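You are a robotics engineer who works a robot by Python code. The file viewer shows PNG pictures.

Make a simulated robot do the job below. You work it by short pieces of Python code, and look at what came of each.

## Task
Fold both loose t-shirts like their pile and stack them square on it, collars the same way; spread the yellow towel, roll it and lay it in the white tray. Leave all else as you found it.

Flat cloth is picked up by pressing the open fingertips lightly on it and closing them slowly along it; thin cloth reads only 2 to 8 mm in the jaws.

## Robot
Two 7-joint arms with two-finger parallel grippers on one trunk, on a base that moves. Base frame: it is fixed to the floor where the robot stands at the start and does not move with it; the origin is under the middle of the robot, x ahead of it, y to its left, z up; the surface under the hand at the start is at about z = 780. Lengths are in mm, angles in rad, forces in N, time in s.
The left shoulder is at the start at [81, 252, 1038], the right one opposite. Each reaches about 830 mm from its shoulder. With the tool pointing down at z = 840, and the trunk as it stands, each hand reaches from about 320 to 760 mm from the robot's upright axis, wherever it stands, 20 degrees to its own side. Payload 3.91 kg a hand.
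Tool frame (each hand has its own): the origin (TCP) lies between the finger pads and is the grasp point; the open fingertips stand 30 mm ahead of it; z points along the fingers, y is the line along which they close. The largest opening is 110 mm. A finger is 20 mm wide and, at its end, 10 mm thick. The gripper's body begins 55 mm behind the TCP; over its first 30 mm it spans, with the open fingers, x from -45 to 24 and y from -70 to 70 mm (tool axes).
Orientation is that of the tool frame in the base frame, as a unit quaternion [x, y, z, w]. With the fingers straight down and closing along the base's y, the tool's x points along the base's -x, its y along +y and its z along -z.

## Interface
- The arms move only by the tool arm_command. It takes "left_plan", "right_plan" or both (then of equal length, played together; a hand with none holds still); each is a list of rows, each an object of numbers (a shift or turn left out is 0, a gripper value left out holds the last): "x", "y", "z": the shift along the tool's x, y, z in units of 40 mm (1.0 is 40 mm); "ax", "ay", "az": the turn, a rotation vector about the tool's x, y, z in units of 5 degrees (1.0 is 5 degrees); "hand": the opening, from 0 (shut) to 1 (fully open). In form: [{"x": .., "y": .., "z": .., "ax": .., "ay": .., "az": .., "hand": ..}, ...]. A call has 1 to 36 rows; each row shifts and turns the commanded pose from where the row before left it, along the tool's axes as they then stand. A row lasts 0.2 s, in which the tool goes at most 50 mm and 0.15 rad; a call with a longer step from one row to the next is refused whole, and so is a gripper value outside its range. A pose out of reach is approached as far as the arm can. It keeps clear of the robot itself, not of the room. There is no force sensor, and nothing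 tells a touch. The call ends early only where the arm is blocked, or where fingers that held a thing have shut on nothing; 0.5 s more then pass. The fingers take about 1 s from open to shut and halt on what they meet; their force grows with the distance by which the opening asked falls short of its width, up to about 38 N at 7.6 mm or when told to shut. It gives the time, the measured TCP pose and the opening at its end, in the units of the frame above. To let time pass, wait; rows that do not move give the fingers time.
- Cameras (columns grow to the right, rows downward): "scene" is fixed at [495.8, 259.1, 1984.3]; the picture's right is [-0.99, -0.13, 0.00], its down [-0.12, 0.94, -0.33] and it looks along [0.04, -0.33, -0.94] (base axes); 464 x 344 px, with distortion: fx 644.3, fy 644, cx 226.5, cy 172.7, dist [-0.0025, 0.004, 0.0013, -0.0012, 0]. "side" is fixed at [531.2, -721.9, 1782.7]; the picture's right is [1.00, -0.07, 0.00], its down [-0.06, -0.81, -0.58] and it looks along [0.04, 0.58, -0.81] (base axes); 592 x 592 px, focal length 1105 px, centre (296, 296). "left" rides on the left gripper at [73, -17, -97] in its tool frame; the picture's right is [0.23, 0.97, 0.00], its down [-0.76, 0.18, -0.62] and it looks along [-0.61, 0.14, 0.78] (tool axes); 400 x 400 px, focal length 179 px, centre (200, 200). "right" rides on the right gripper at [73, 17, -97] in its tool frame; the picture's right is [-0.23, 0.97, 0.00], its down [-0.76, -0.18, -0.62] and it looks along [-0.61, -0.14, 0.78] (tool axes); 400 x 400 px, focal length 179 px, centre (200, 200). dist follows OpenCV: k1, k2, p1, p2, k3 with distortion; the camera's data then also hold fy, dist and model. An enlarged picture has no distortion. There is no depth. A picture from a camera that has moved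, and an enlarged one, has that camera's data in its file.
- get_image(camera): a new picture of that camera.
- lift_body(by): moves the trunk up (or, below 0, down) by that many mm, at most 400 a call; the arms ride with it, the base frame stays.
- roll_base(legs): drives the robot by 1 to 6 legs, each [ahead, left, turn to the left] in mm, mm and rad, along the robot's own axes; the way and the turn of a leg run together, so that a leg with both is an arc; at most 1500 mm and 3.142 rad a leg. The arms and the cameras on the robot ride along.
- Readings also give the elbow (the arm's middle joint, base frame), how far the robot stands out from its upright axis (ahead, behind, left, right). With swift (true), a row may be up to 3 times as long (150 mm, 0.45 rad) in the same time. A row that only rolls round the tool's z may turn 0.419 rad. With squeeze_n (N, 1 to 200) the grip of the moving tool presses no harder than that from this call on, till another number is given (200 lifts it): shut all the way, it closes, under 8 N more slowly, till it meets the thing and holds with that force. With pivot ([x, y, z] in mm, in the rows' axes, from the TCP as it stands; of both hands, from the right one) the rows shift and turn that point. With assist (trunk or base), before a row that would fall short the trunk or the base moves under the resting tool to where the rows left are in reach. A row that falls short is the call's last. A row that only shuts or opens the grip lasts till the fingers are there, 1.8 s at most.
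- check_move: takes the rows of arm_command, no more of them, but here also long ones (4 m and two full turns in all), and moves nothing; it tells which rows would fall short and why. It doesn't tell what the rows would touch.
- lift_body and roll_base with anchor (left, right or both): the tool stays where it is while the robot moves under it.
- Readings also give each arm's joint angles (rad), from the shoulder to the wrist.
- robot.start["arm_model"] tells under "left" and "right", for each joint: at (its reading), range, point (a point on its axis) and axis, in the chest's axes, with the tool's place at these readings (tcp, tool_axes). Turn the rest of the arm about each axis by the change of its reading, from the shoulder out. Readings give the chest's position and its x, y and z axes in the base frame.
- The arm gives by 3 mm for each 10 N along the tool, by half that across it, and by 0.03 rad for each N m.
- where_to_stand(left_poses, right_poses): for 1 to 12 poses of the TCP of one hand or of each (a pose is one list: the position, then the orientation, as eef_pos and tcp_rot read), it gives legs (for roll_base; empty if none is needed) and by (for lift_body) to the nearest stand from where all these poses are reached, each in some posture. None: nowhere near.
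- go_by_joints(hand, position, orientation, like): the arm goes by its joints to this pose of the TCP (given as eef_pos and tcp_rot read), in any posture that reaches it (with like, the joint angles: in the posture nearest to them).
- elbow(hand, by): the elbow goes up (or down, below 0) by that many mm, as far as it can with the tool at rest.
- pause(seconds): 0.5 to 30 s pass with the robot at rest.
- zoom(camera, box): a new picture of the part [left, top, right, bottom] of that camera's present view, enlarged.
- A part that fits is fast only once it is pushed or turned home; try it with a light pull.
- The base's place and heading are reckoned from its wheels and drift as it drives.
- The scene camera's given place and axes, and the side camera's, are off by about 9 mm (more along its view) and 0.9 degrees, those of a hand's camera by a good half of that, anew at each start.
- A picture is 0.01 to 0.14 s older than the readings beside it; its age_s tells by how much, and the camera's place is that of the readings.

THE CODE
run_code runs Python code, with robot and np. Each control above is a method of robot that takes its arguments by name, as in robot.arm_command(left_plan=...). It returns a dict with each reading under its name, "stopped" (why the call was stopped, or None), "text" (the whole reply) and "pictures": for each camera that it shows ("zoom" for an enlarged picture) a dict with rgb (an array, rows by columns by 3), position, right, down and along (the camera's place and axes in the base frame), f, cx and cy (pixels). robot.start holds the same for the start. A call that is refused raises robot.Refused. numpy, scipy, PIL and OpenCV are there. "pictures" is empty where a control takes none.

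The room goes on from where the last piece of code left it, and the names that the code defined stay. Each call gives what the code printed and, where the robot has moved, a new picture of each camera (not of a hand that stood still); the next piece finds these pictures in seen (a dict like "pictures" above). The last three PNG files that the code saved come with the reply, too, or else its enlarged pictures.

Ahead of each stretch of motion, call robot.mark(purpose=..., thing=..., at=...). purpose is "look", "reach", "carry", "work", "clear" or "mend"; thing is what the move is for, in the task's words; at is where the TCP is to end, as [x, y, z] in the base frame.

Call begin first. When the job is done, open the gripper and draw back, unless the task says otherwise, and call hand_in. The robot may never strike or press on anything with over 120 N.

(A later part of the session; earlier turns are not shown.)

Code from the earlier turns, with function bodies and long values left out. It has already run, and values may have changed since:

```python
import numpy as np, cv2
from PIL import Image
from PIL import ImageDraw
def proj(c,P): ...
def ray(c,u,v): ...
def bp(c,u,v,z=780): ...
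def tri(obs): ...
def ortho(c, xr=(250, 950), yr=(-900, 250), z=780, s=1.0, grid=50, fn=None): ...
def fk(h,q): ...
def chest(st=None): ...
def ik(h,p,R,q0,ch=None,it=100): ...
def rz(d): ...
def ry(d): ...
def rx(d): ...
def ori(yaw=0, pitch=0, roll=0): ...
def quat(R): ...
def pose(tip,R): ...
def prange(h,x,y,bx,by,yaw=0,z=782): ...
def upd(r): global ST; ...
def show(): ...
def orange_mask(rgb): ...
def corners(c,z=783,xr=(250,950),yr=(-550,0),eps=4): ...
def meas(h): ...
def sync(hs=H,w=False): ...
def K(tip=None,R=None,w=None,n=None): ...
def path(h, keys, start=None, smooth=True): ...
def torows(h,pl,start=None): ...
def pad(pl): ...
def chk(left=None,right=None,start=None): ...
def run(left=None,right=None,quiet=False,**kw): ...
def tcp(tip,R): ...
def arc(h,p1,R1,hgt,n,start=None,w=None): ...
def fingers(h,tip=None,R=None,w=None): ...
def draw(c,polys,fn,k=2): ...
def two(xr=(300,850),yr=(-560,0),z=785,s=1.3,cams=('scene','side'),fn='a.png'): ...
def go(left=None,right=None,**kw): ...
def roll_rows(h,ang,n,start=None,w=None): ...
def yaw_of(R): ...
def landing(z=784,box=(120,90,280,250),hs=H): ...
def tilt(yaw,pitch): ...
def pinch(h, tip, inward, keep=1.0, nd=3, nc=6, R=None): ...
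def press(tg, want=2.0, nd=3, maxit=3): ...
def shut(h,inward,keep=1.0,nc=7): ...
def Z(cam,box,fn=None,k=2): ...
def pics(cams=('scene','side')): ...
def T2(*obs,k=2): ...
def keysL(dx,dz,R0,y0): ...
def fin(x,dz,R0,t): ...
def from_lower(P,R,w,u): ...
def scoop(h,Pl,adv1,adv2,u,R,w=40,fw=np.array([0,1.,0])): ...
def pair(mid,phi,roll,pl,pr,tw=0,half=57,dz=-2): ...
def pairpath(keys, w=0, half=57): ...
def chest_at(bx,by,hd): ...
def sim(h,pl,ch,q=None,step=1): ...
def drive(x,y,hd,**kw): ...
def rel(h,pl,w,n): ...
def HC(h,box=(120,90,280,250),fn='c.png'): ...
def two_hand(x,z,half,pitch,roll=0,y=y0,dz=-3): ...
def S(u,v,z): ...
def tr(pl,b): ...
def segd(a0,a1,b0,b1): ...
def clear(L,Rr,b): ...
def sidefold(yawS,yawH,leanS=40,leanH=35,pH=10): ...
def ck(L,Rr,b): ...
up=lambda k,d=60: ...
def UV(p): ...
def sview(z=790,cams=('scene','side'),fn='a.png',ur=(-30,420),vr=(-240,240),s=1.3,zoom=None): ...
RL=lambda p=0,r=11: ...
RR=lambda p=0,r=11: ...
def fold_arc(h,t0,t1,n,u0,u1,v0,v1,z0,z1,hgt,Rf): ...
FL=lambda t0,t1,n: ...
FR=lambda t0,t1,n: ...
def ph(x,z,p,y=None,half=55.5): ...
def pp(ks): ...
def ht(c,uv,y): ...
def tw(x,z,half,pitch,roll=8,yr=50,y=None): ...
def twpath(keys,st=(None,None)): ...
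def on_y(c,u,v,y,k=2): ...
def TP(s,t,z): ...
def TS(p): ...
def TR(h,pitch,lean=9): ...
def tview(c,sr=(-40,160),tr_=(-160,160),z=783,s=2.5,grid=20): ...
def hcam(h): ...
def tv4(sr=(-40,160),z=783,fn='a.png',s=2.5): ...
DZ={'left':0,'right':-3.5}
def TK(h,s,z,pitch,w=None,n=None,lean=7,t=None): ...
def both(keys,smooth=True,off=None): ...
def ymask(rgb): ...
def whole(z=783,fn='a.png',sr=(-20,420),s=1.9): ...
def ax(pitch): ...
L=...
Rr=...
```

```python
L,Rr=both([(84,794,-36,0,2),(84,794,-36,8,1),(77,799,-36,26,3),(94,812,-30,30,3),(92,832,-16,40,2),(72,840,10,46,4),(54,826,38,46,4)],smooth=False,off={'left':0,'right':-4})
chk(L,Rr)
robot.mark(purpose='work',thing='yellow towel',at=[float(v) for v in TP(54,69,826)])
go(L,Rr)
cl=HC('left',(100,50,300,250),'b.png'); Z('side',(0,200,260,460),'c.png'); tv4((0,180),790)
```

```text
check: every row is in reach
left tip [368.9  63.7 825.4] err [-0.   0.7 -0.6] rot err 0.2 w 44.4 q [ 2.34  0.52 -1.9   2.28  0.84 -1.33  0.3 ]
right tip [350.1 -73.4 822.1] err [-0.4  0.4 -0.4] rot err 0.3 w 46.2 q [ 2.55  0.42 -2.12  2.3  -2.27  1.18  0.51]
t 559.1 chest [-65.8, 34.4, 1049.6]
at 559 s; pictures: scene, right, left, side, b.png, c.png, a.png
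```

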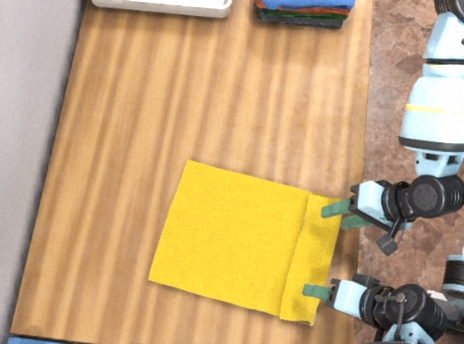

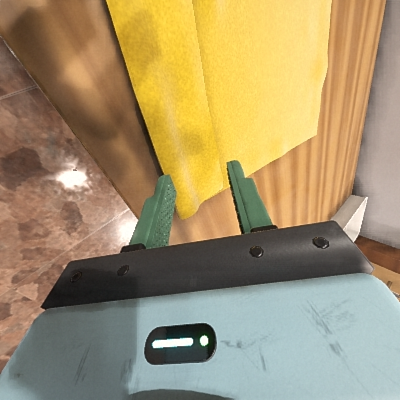

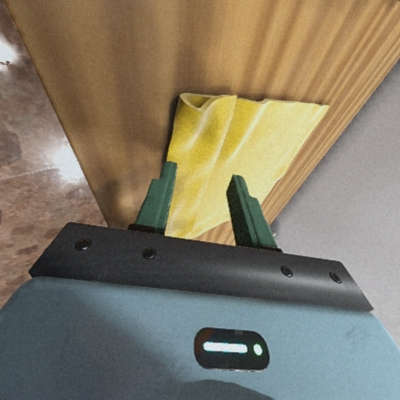

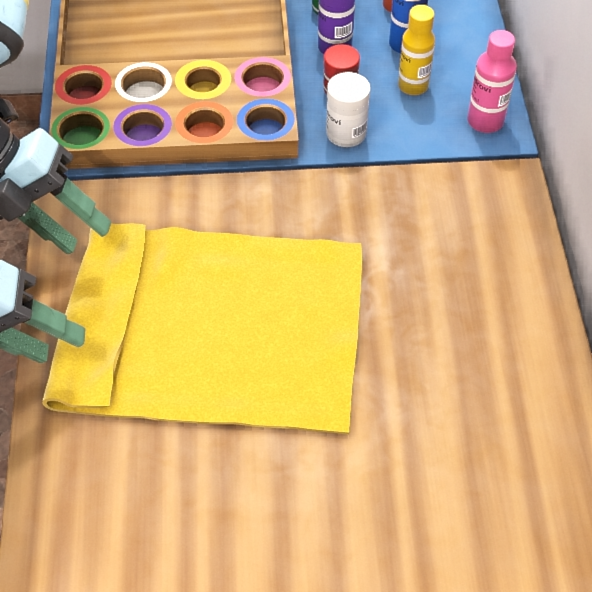

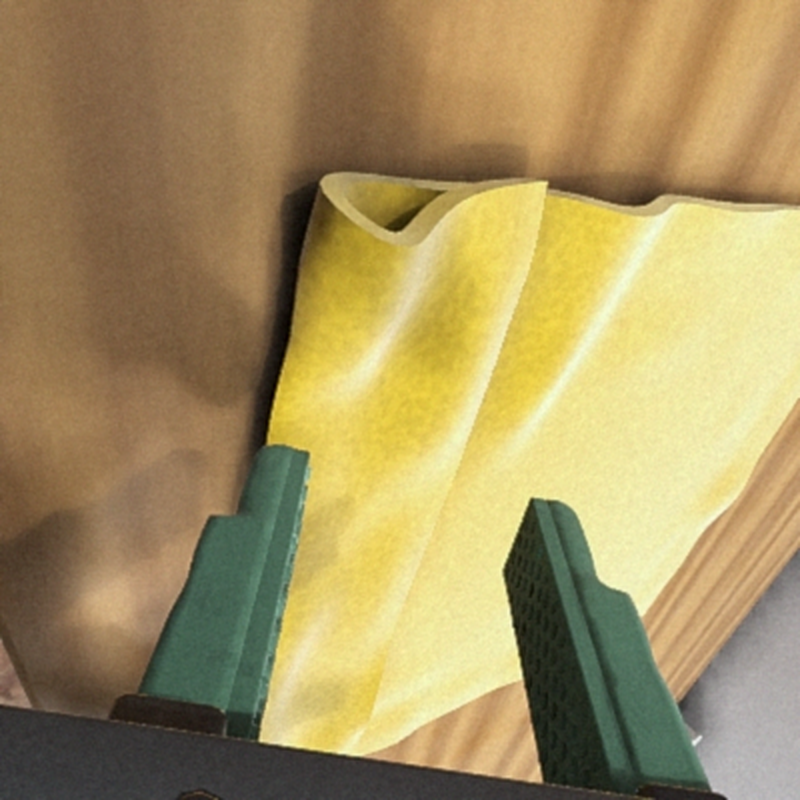

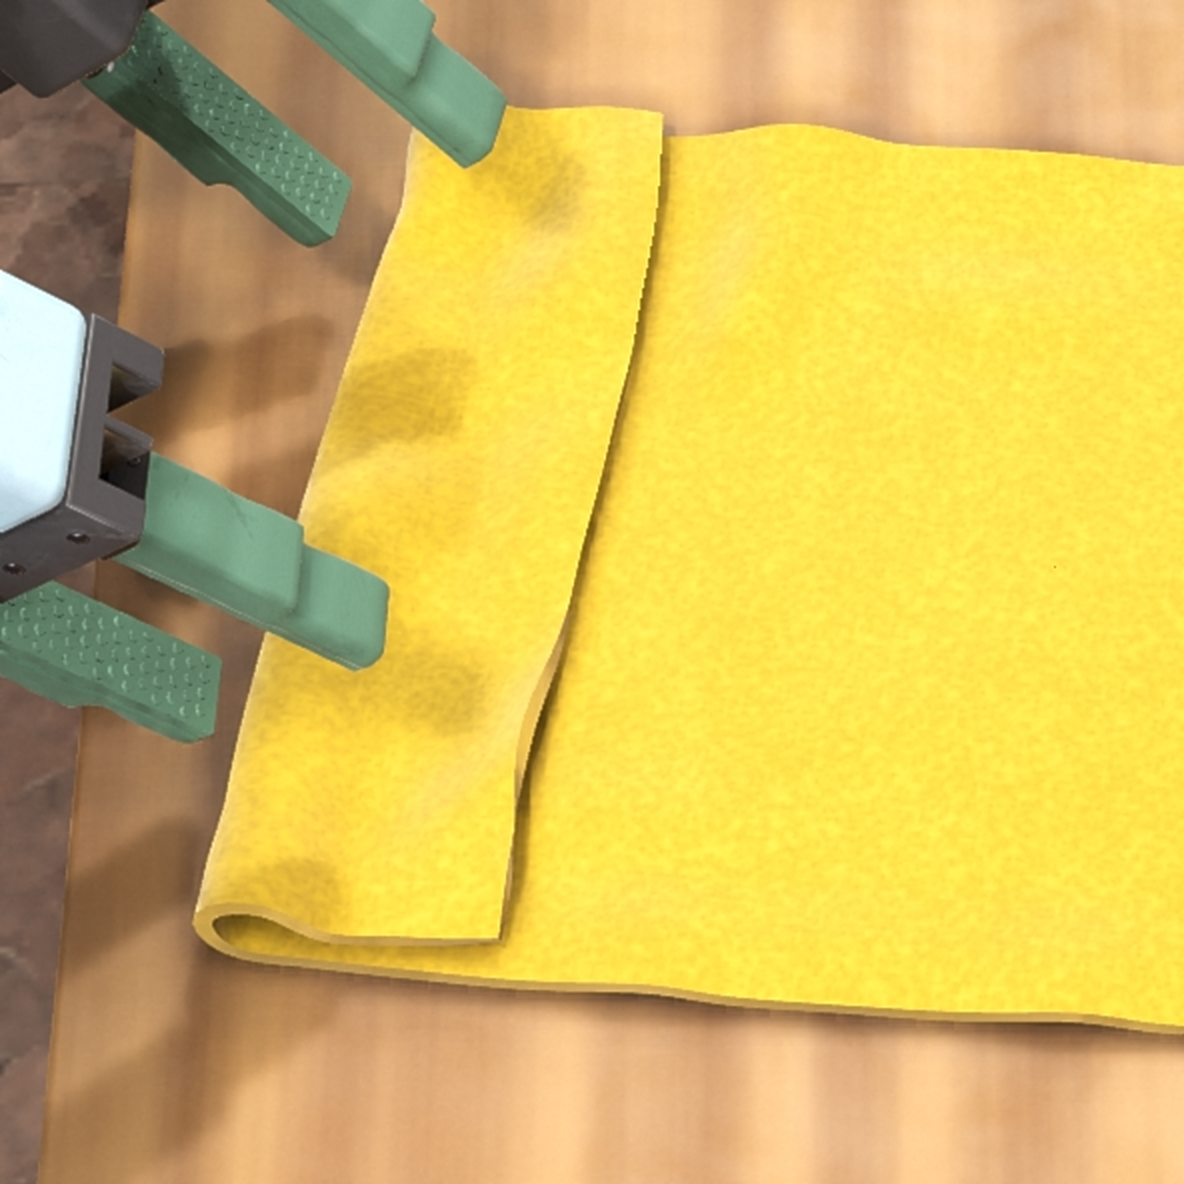

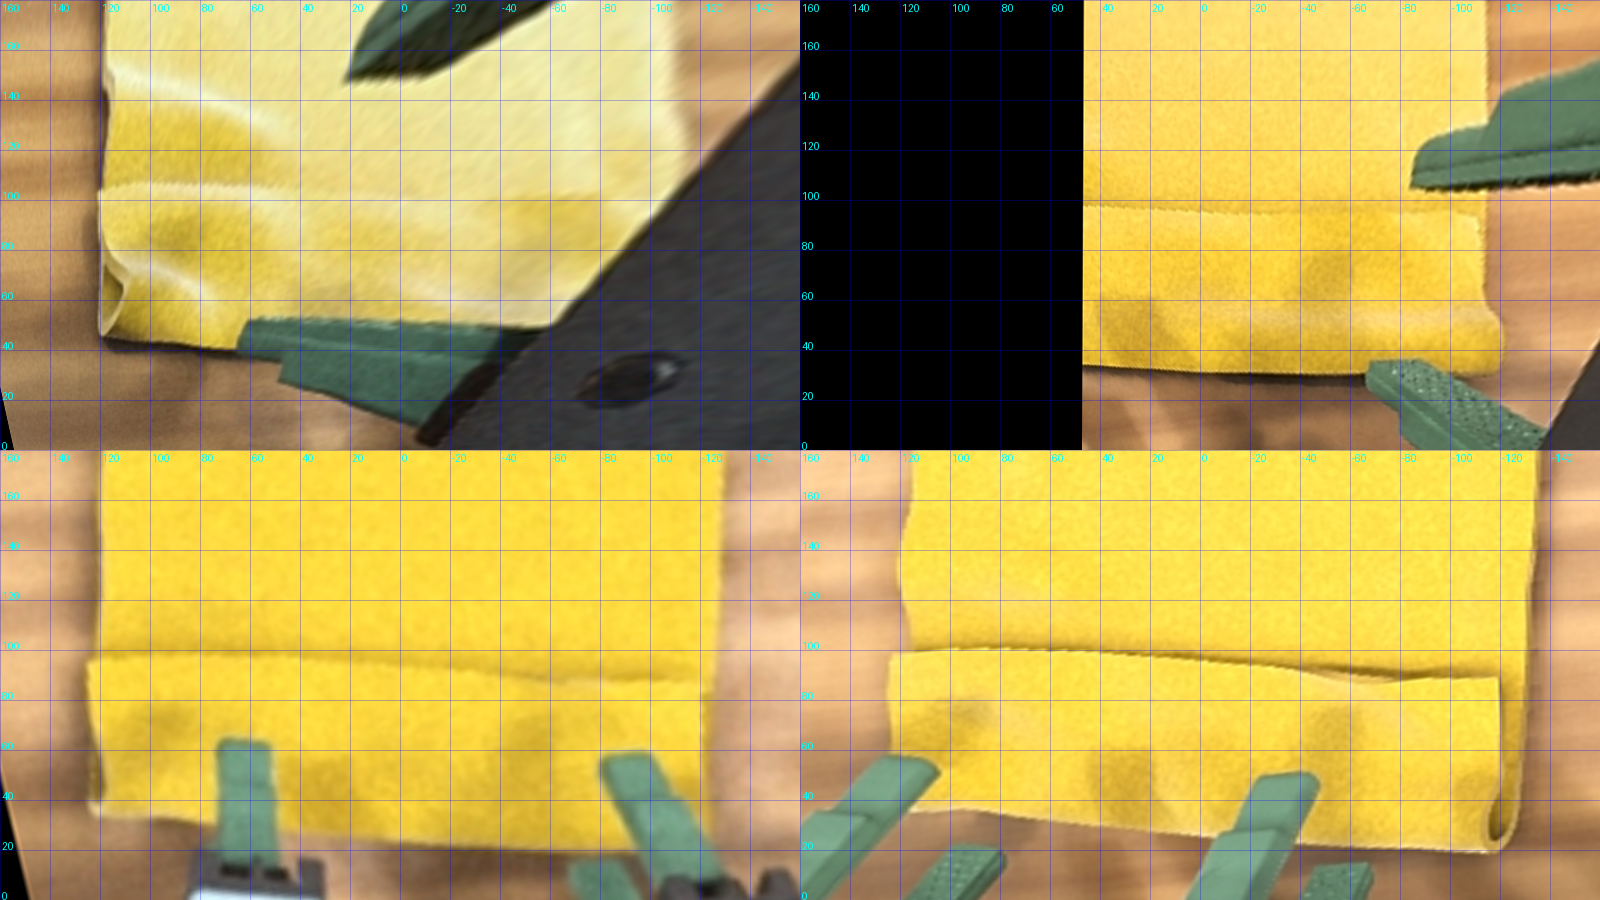

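```python
P0=TP(35,0,0); FT=-9.5; OT=P0-rz(FT)@np.array([35.,0,0]); FW=rz(FT)@[1,0,0]
TT={'left':69,'right':-69}
L,Rr=both([(52,826,20,44,2),(52,812,3,42,4)])
robot.mark(purpose='mend',thing='yellow towel',at=[float(v) for v in TP(52,69,812)])
go(L,Rr)
for h,fn in (('left','b.png'),('right','c.png')):
    c=HC(h,(100,60,300,260)); p=meas(h)[0]
    draw(c,[(f,'cyan') for f in fingers(h)]+[(f,'red') for f in fingers(h,[p[0],p[1],789+DZ[h]])],fn)
tv4((0,180),789)
```

```text
Traceback (most recent call last):
  File "code197", line 5, in <module>
    go(L,Rr)
    ~~^^^^^^
  File "code21", line 16, in go
    return run(left,right,**kw)
  File "code12", line 47, in run
    assert d<=50*lim and (a<=.15*lim or (d<1e-3 and a<=.419)),(h,i,d,a)
           ^^^^^^^^^^^^^^^^^^^^^^^^^^^^^^^^^^^^^^^^^^^^^^^^^^
AssertionError: ('left', 0, np.float64(6.061318436635857), np.float64(0.15999754999785265))
at 559 s; pictures: scene, side
```

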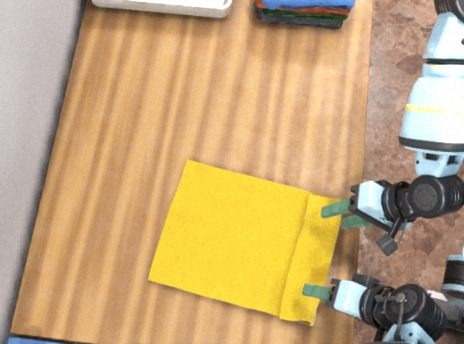

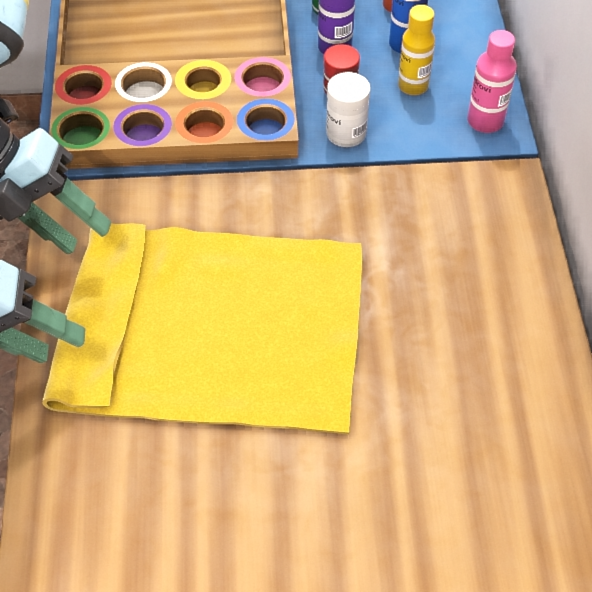

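```python
from scipy.optimize import minimize
import time as _t
def mk(Lg,ds=5.,th=3.5,kc=60.):
    B=Lg**3
    def pos(a): return np.vstack([[0,0],np.cumsum(ds*np.c_[np.cos(a),np.sin(a)],0)])
    def contacts(P):
        A=P[:-1];D=P[1:]-A
        t=np.clip(((P[:,None]-A[None])*D[None]).sum(-1)/ds**2,0,1); V=P[:,None]-(A[None]+t[...,None]*D[None]); d=np.linalg.norm(V,axis=-1)
        I,J=np.indices(d.shape); d[np.abs(I-J-0.5)<3]=99
        j=d.argmin(1); i=np.arange(len(P)); m=d[i,j]<th
        i=i[m];j=j[m]; return i,j,t[i,j],V[i,j]/d[i,j][:,None],th-d[i,j]
    def E(a,P0,fr,mu,mut):
        P=pos(a); da=np.diff(np.r_[np.pi,a]); e=B/ds/2*(da**2).sum()+ds*P[:,1].sum(); G=np.zeros_like(P); G[:,1]+=ds
        p=np.minimum(P[:,1],0); e+=kc*(p**2).sum(); G[:,1]+=2*kc*p
        i,j,t,n,pen=contacts(P); e+=kc/2*(pen**2).sum(); F=-kc*pen[:,None]*n
        np.add.at(G,i,F); np.add.at(G,j,-F*(1-t)[:,None]); np.add.at(G,j+1,-F*t[:,None])
        i,j,t,n,pen=fr; U=P-P0; T=np.c_[-n[:,1],n[:,0]]; u=((U[i]-U[j]*(1-t)[:,None]-U[j+1]*t[:,None])*T).sum(1); r=np.sqrt(u*u+0.03**2)
        e+=(mu*kc*pen*r).sum(); F=(mu*kc*pen*u/r)[:,None]*T
        np.add.at(G,i,F); np.add.at(G,j,-F*(1-t)[:,None]); np.add.at(G,j+1,-F*t[:,None])
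        S=np.cumsum(G[::-1],0)[::-1][1:]; g=ds*(-np.sin(a)*S[:,0]+np.cos(a)*S[:,1])+B/ds*(da-np.r_[da[1:],0])
        e+=0.5*1.0*(U**2).sum()*0.3; S=np.cumsum(U[::-1],0)[::-1][1:]*0.3; g+=ds*(-np.sin(a)*S[:,0]+np.cos(a)*S[:,1])
        return e,g
    def relax(a,mu,n=60):
        for k in range(n):
            P0=pos(a); a=minimize(E,a,args=(P0,contacts(P0),mu,0),jac=True,method='L-BFGS-B',options=dict(maxiter=120)).x
        return a
    return pos,relax
def band(parts,ds=5.):
    # parts: (length, turn in degrees) from the flat towel toward the free edge
    a=[];c=np.pi
    for l,tn in parts:
        n=int(round(l/ds)); a+=list(c-np.radians(tn)*(np.arange(n)+0.5)/n); c-=np.radians(tn)
    return np.array(a)
img=Image.new('RGB',(1500,900),'white'); dr=ImageDraw.Draw(img); t0=_t.time()
def plot(P,k,txt):
    ox,oy=(k%4)*375+340,(k//4)*150+130; dr.line([(ox+2.5*x,oy-2.5*z) for x,z in P],fill='black',width=3); dr.text((ox-330,oy-120),txt+' h %.0f'%P[:,1].max(),fill='red')
k=0
for Lg in (10,12):
    pos,relax=mk(Lg)
    for fl in (30,40,50,60):
        a=relax(band([(80,0),(20,180),(fl-10,0)]),0.3,25); plot(pos(a),k,'Lg %d flap %d'%(Lg,fl)); k+=1
    for W in (40,50,60,70):
        a=relax(band([(90,0),(25,180),(W-15,0),(20,180),(W-20,0)]),0.3,25); plot(pos(a),k,'Lg %d W %d mu .3'%(Lg,W)); k+=1
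    for W in (40,50,60,70):
        a=relax(band([(90,0),(25,180),(W-15,0),(20,180),(W-20,0)]),0.1,25); plot(pos(a),k,'Lg %d W %d mu .1'%(Lg,W)); k+=1
    print(_t.time()-t0)
img.save('a.png')
```

```text
5.975924491882324
14.682634830474854
at 559 s; pictures: a.png
```

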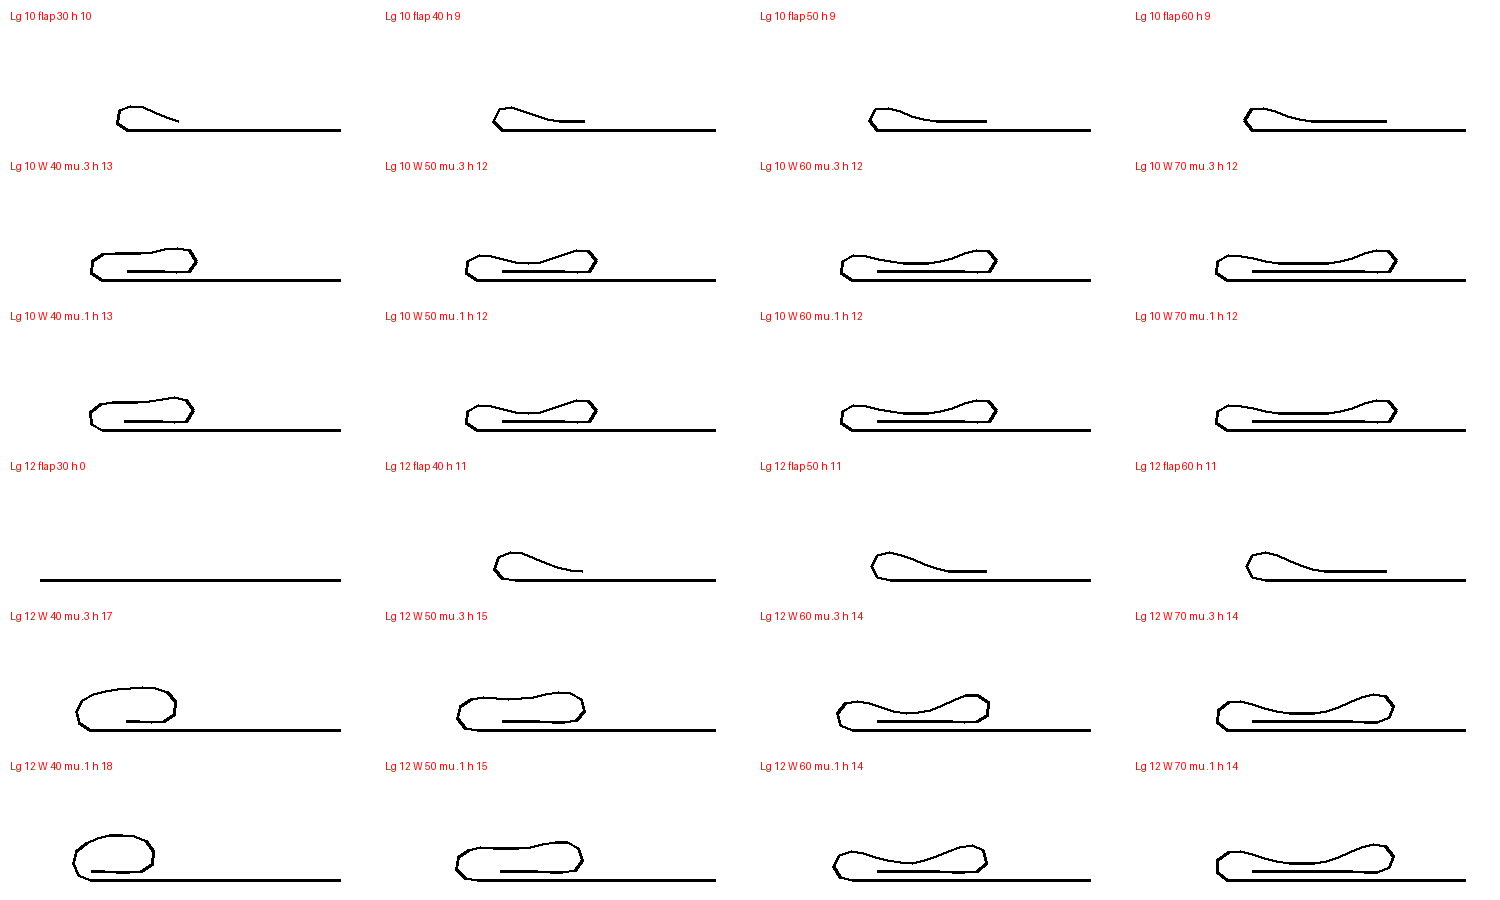

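```python
L,Rr=both([(54,824,20,44,3),(54,812,3,42,3)])
robot.mark(purpose='mend',thing='yellow towel',at=[float(v) for v in TP(54,69,812)])
go(L,Rr)
for h,fn in (('left','b.png'),('right','c.png')):
    c=HC(h,(100,60,300,260)); p=meas(h)[0]
    draw(c,[(f,'cyan') for f in fingers(h)]+[(f,'red') for f in fingers(h,[p[0],p[1],789+DZ[h]])],fn)
tv4((0,180),789)
```

```text
left tip [373.3  61.9 812.7] err [0.4 0.7 0.7] rot err 0.1 w 41.4 q [ 2.33  0.48 -1.8   1.83  1.67 -1.25 -0.33]
right tip [349.8 -74.4 808.2] err [-0.4  0.4 -0.3] rot err 0.3 w 43.3 q [ 2.49  0.46 -2.    1.9  -1.4   1.09 -0.14]
t 560.9 chest [-65.9, 34.6, 1048.9]
at 561 s; pictures: scene, right, left, side, b.png, c.png, a.png
```

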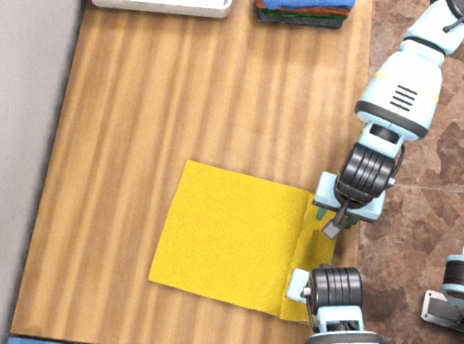

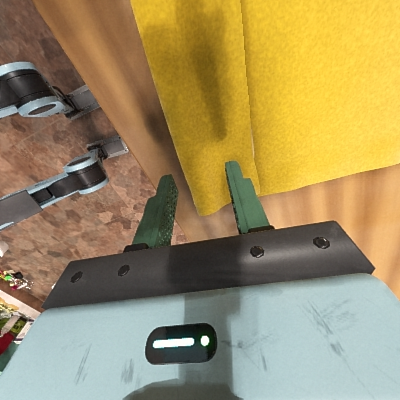

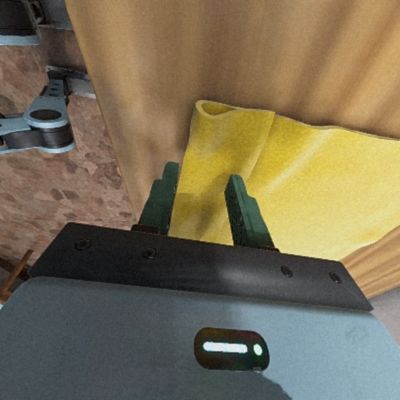

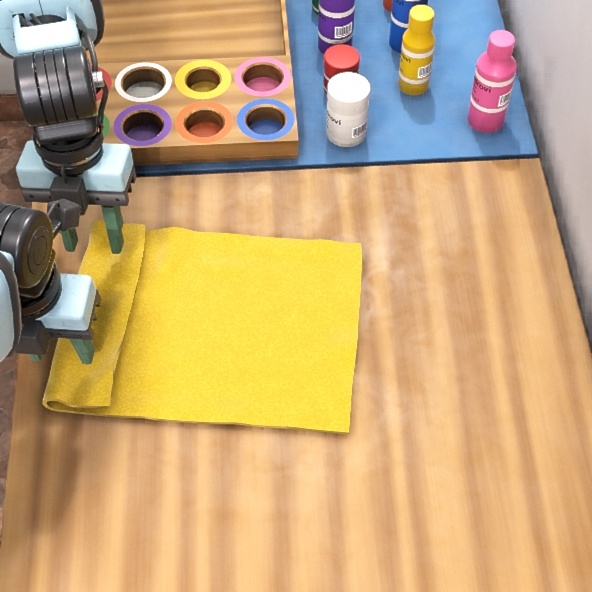

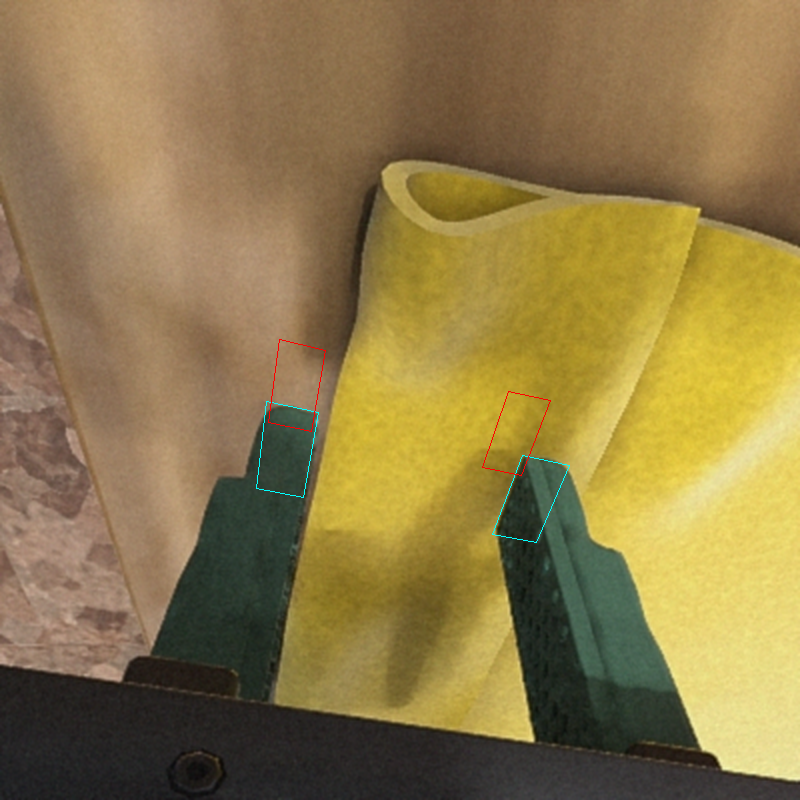

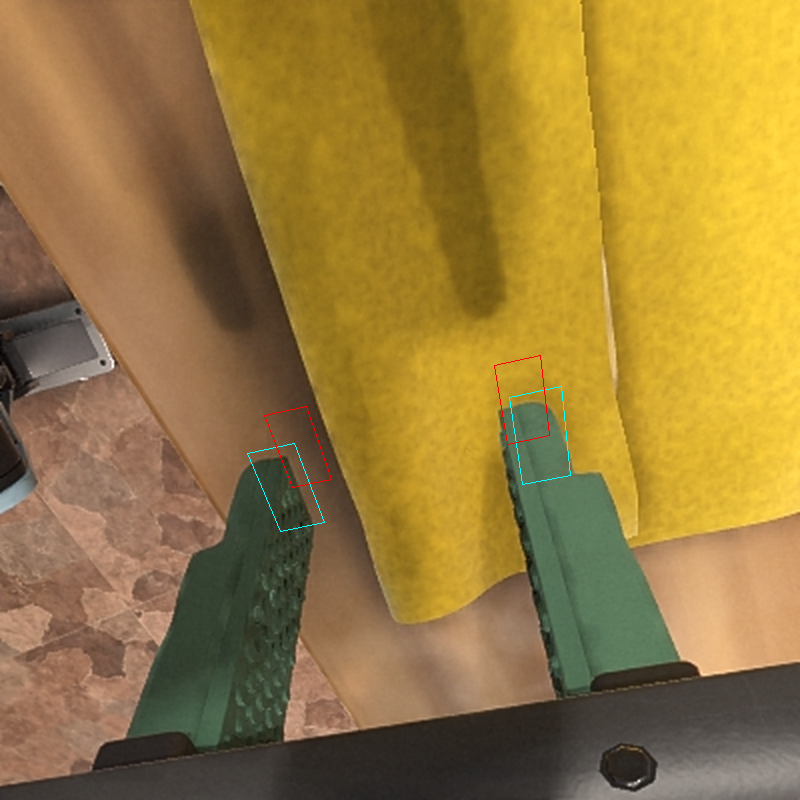

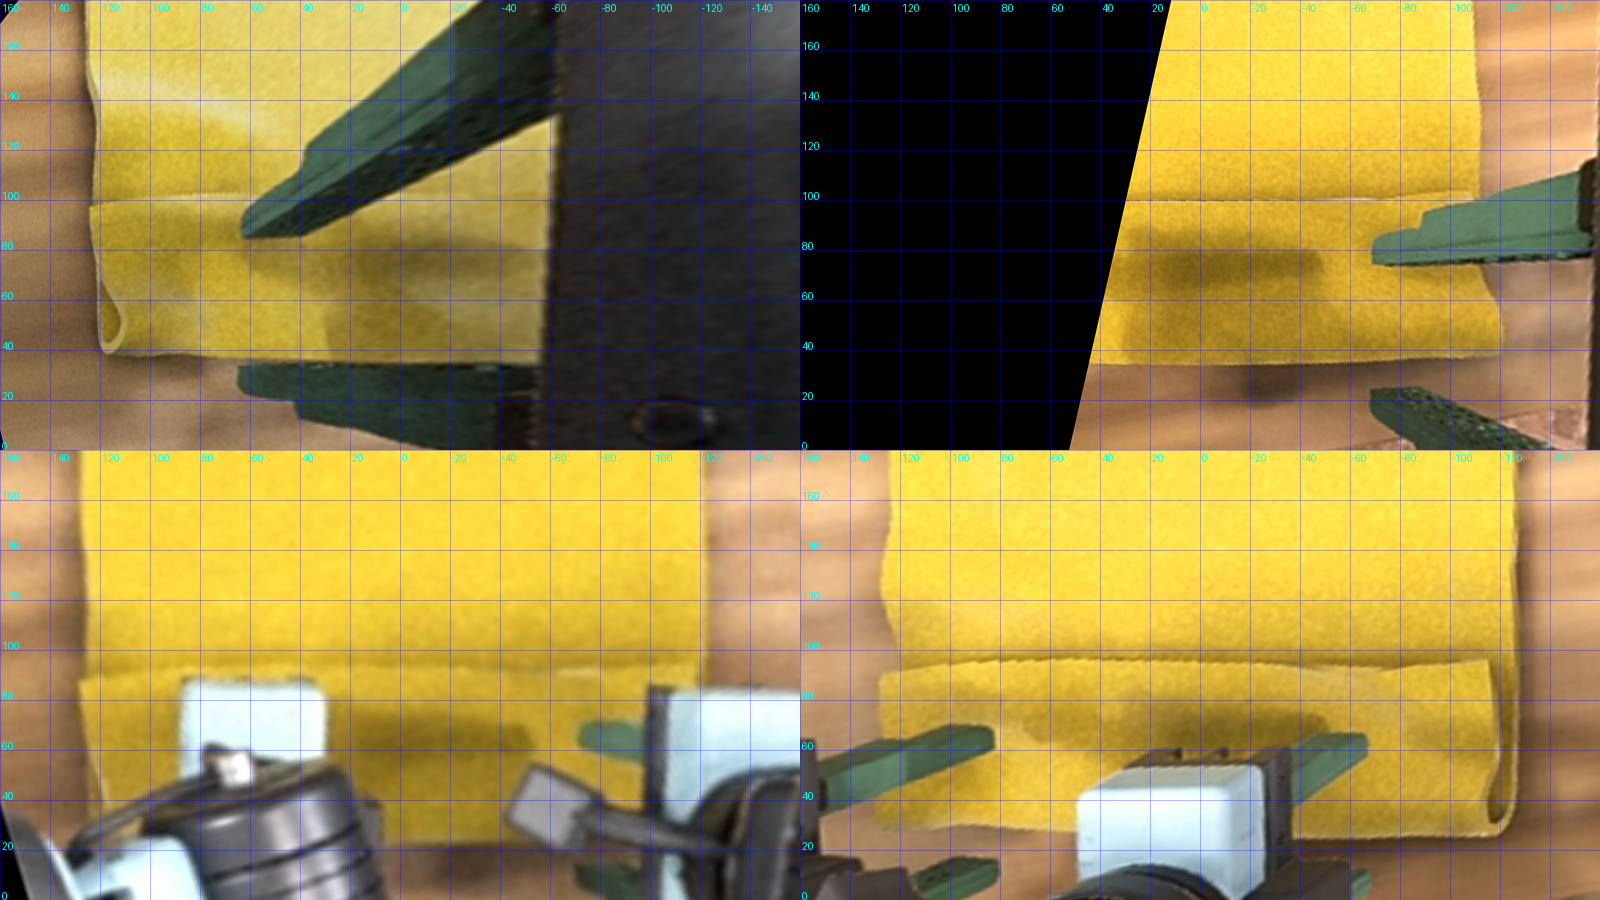

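```python
robot.mark(purpose='reach',thing='yellow towel',at=[float(v) for v in TP(54,69,788)])
L,Rr=both([(54,788.3,3,42,3),(38.5,788.3,3,0,7),(38.5,788.3,3,0,1)],smooth=False,off={'left':0,'right':1})
go(L,Rr)
cl=HC('left',(100,50,300,250),'a.png'); cr=HC('right',(100,50,300,250),'b.png'); Z('side',(0,200,260,460),'c.png')
L,Rr=both([(43,804,-2,0,2),(62,822,-13,0,2),(88,820,-26,0,2),(108,807,-33,0,2),(113,797,-34,0,2)],off={'left':0,'right':1}); chk(L,Rr)
```

```text
left tip [358.9  65.  789.7] err [1.2 1.2 1.4] rot err 0.3 w 6.7 q [ 2.29  0.49 -1.82  1.89  1.6  -1.22 -0.27]
right tip [334.9 -72.6 785.3] err [-0.9 -0.2  0.5] rot err 0.1 w 5.9 q [ 2.47  0.45 -2.05  1.95 -1.46  1.03 -0.08]
t 563.3 chest [-66.1, 34.6, 1049.0]
check: every row is in reach
at 563 s; pictures: scene, right, left, side, a.png, b.png, c.png
```

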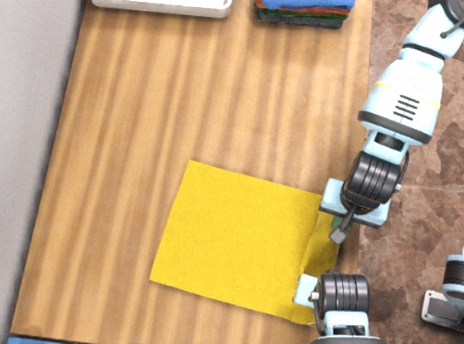

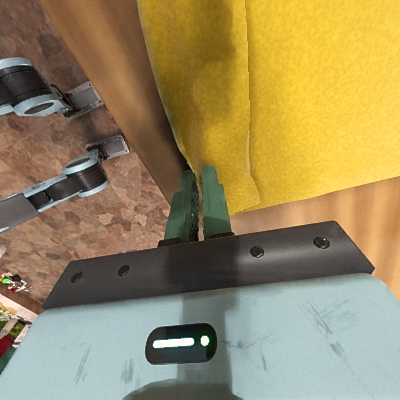

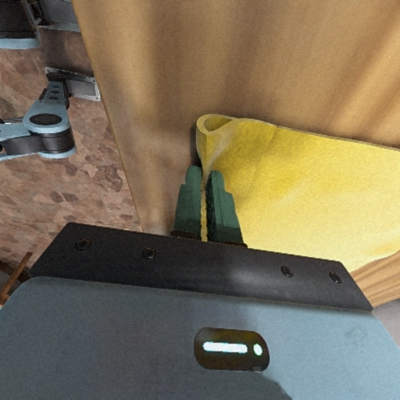

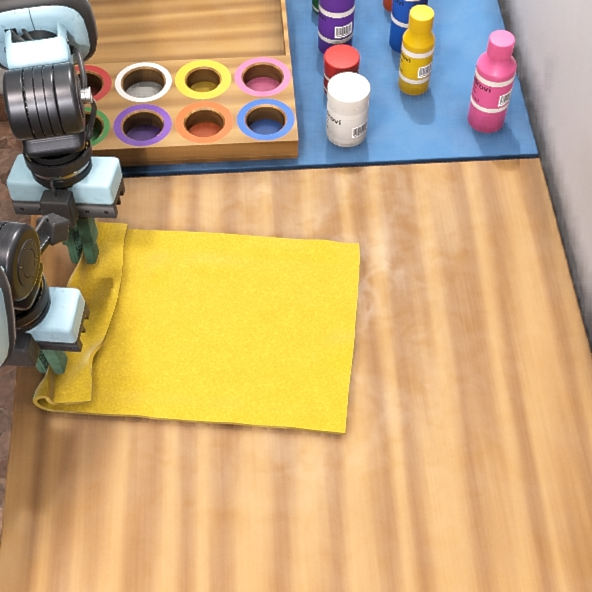

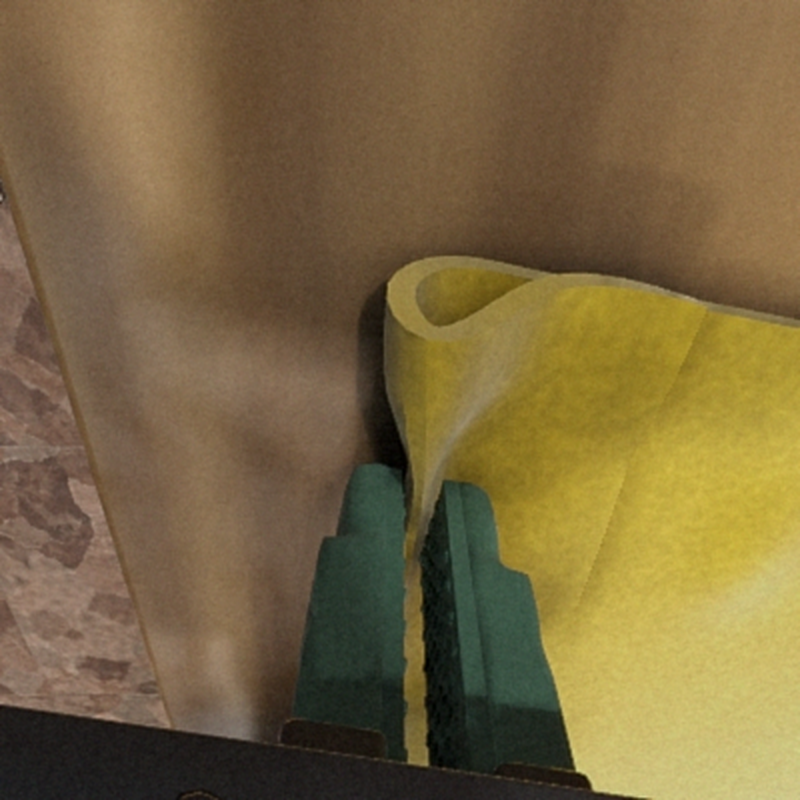

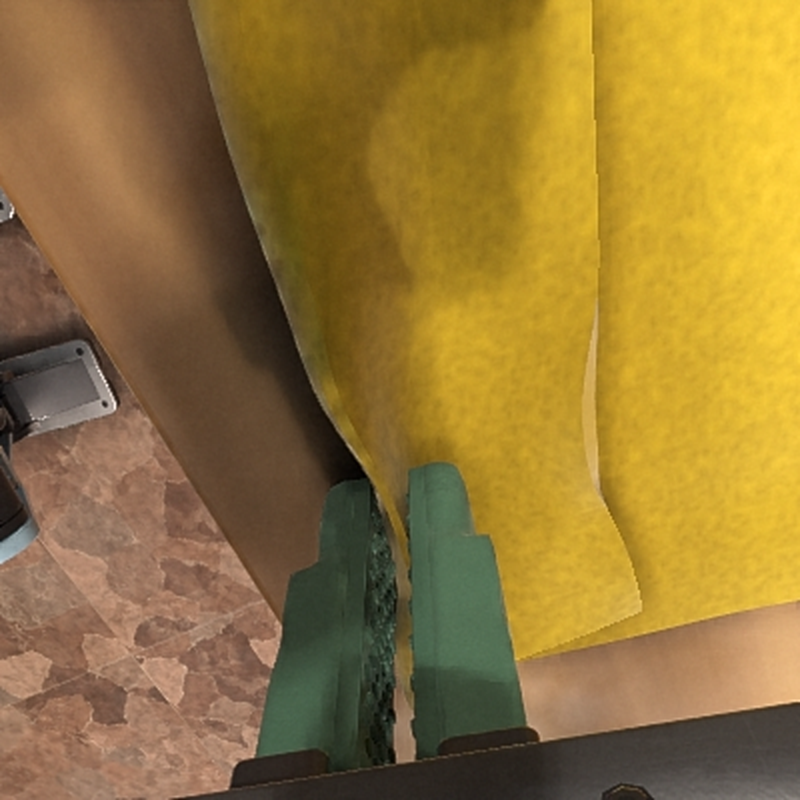

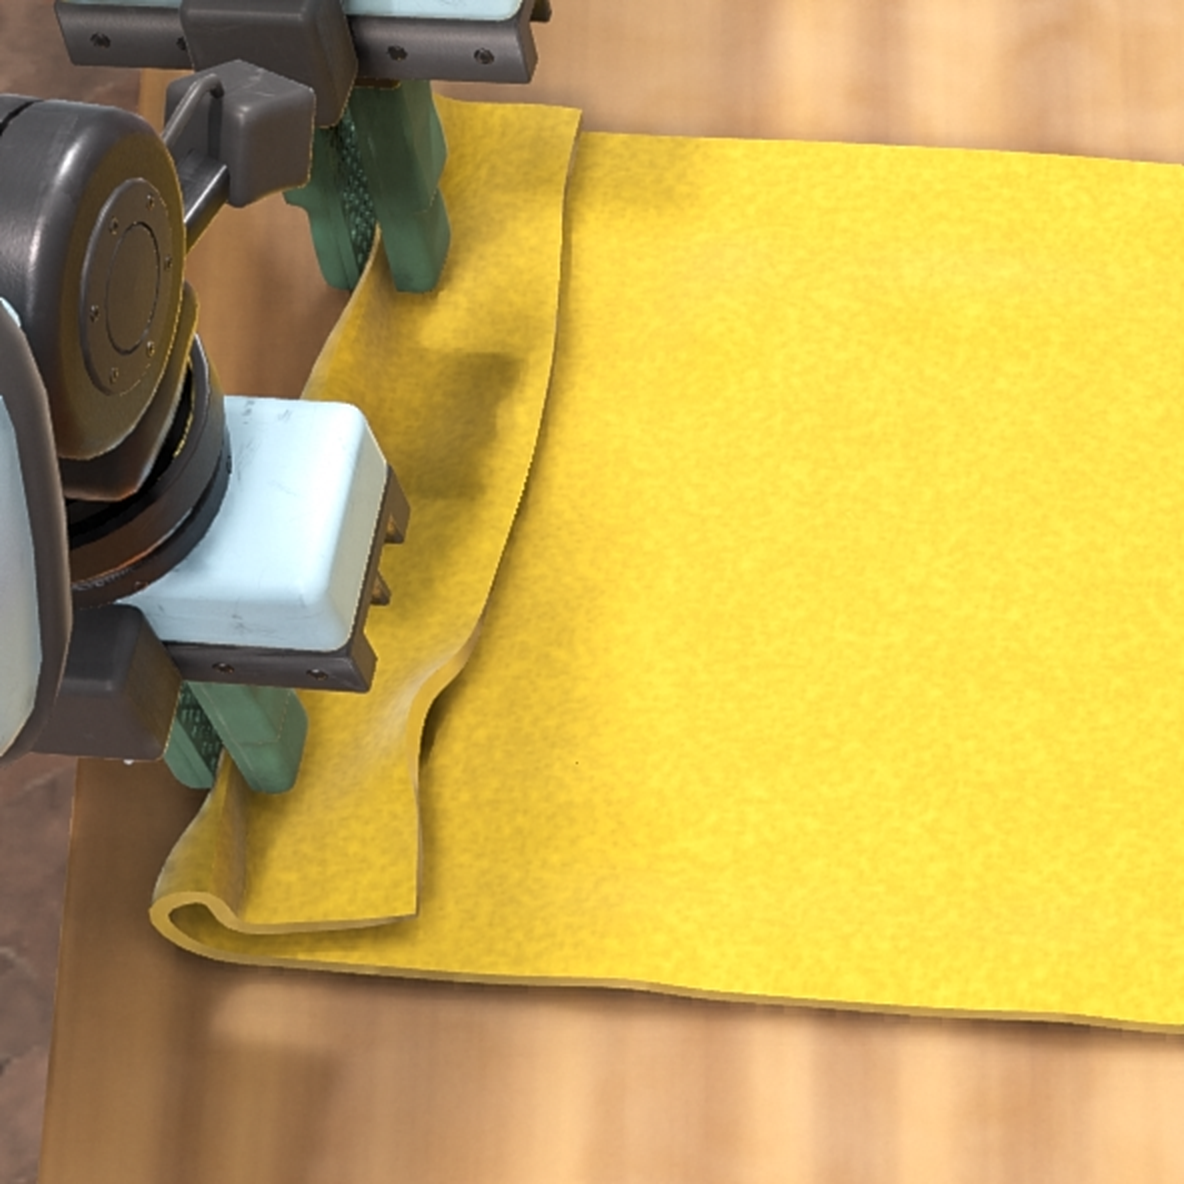

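```python
L,Rr=both([(46,812,0,0,2),(68,842,-10,0,3),(96,843,-24,0,2),(108,826,-32,0,2),(117,808,-34,0,2),(114,796,-34,0,2)],off={'left':0,'right':1}); chk(L,Rr)
robot.mark(purpose='work',thing='yellow towel',at=[float(v) for v in TP(114,69,796)])
go(L,Rr)
cl=HC('left',(100,50,300,250),'b.png'); cr=HC('right',(100,30,300,230),'c.png'); tv4((20,200),790)
```

```text
check: every row is in reach
left tip [432.7  52.5 796.3] err [0.6 1.1 0.3] rot err 0.2 w 5.9 q [ 2.1   0.   -1.73  0.6   2.08 -1.89 -0.99]
right tip [409.1 -84.8 792.8] err [-1.2  0.1  0.3] rot err 0.2 w 5.9 q [ 2.17  0.17 -1.87  0.87 -0.87  1.71 -0.8 ]
t 566.4 chest [-65.4, 34.5, 1048.3]
at 566 s; pictures: scene, right, left, side, b.png, c.png, a.png
```

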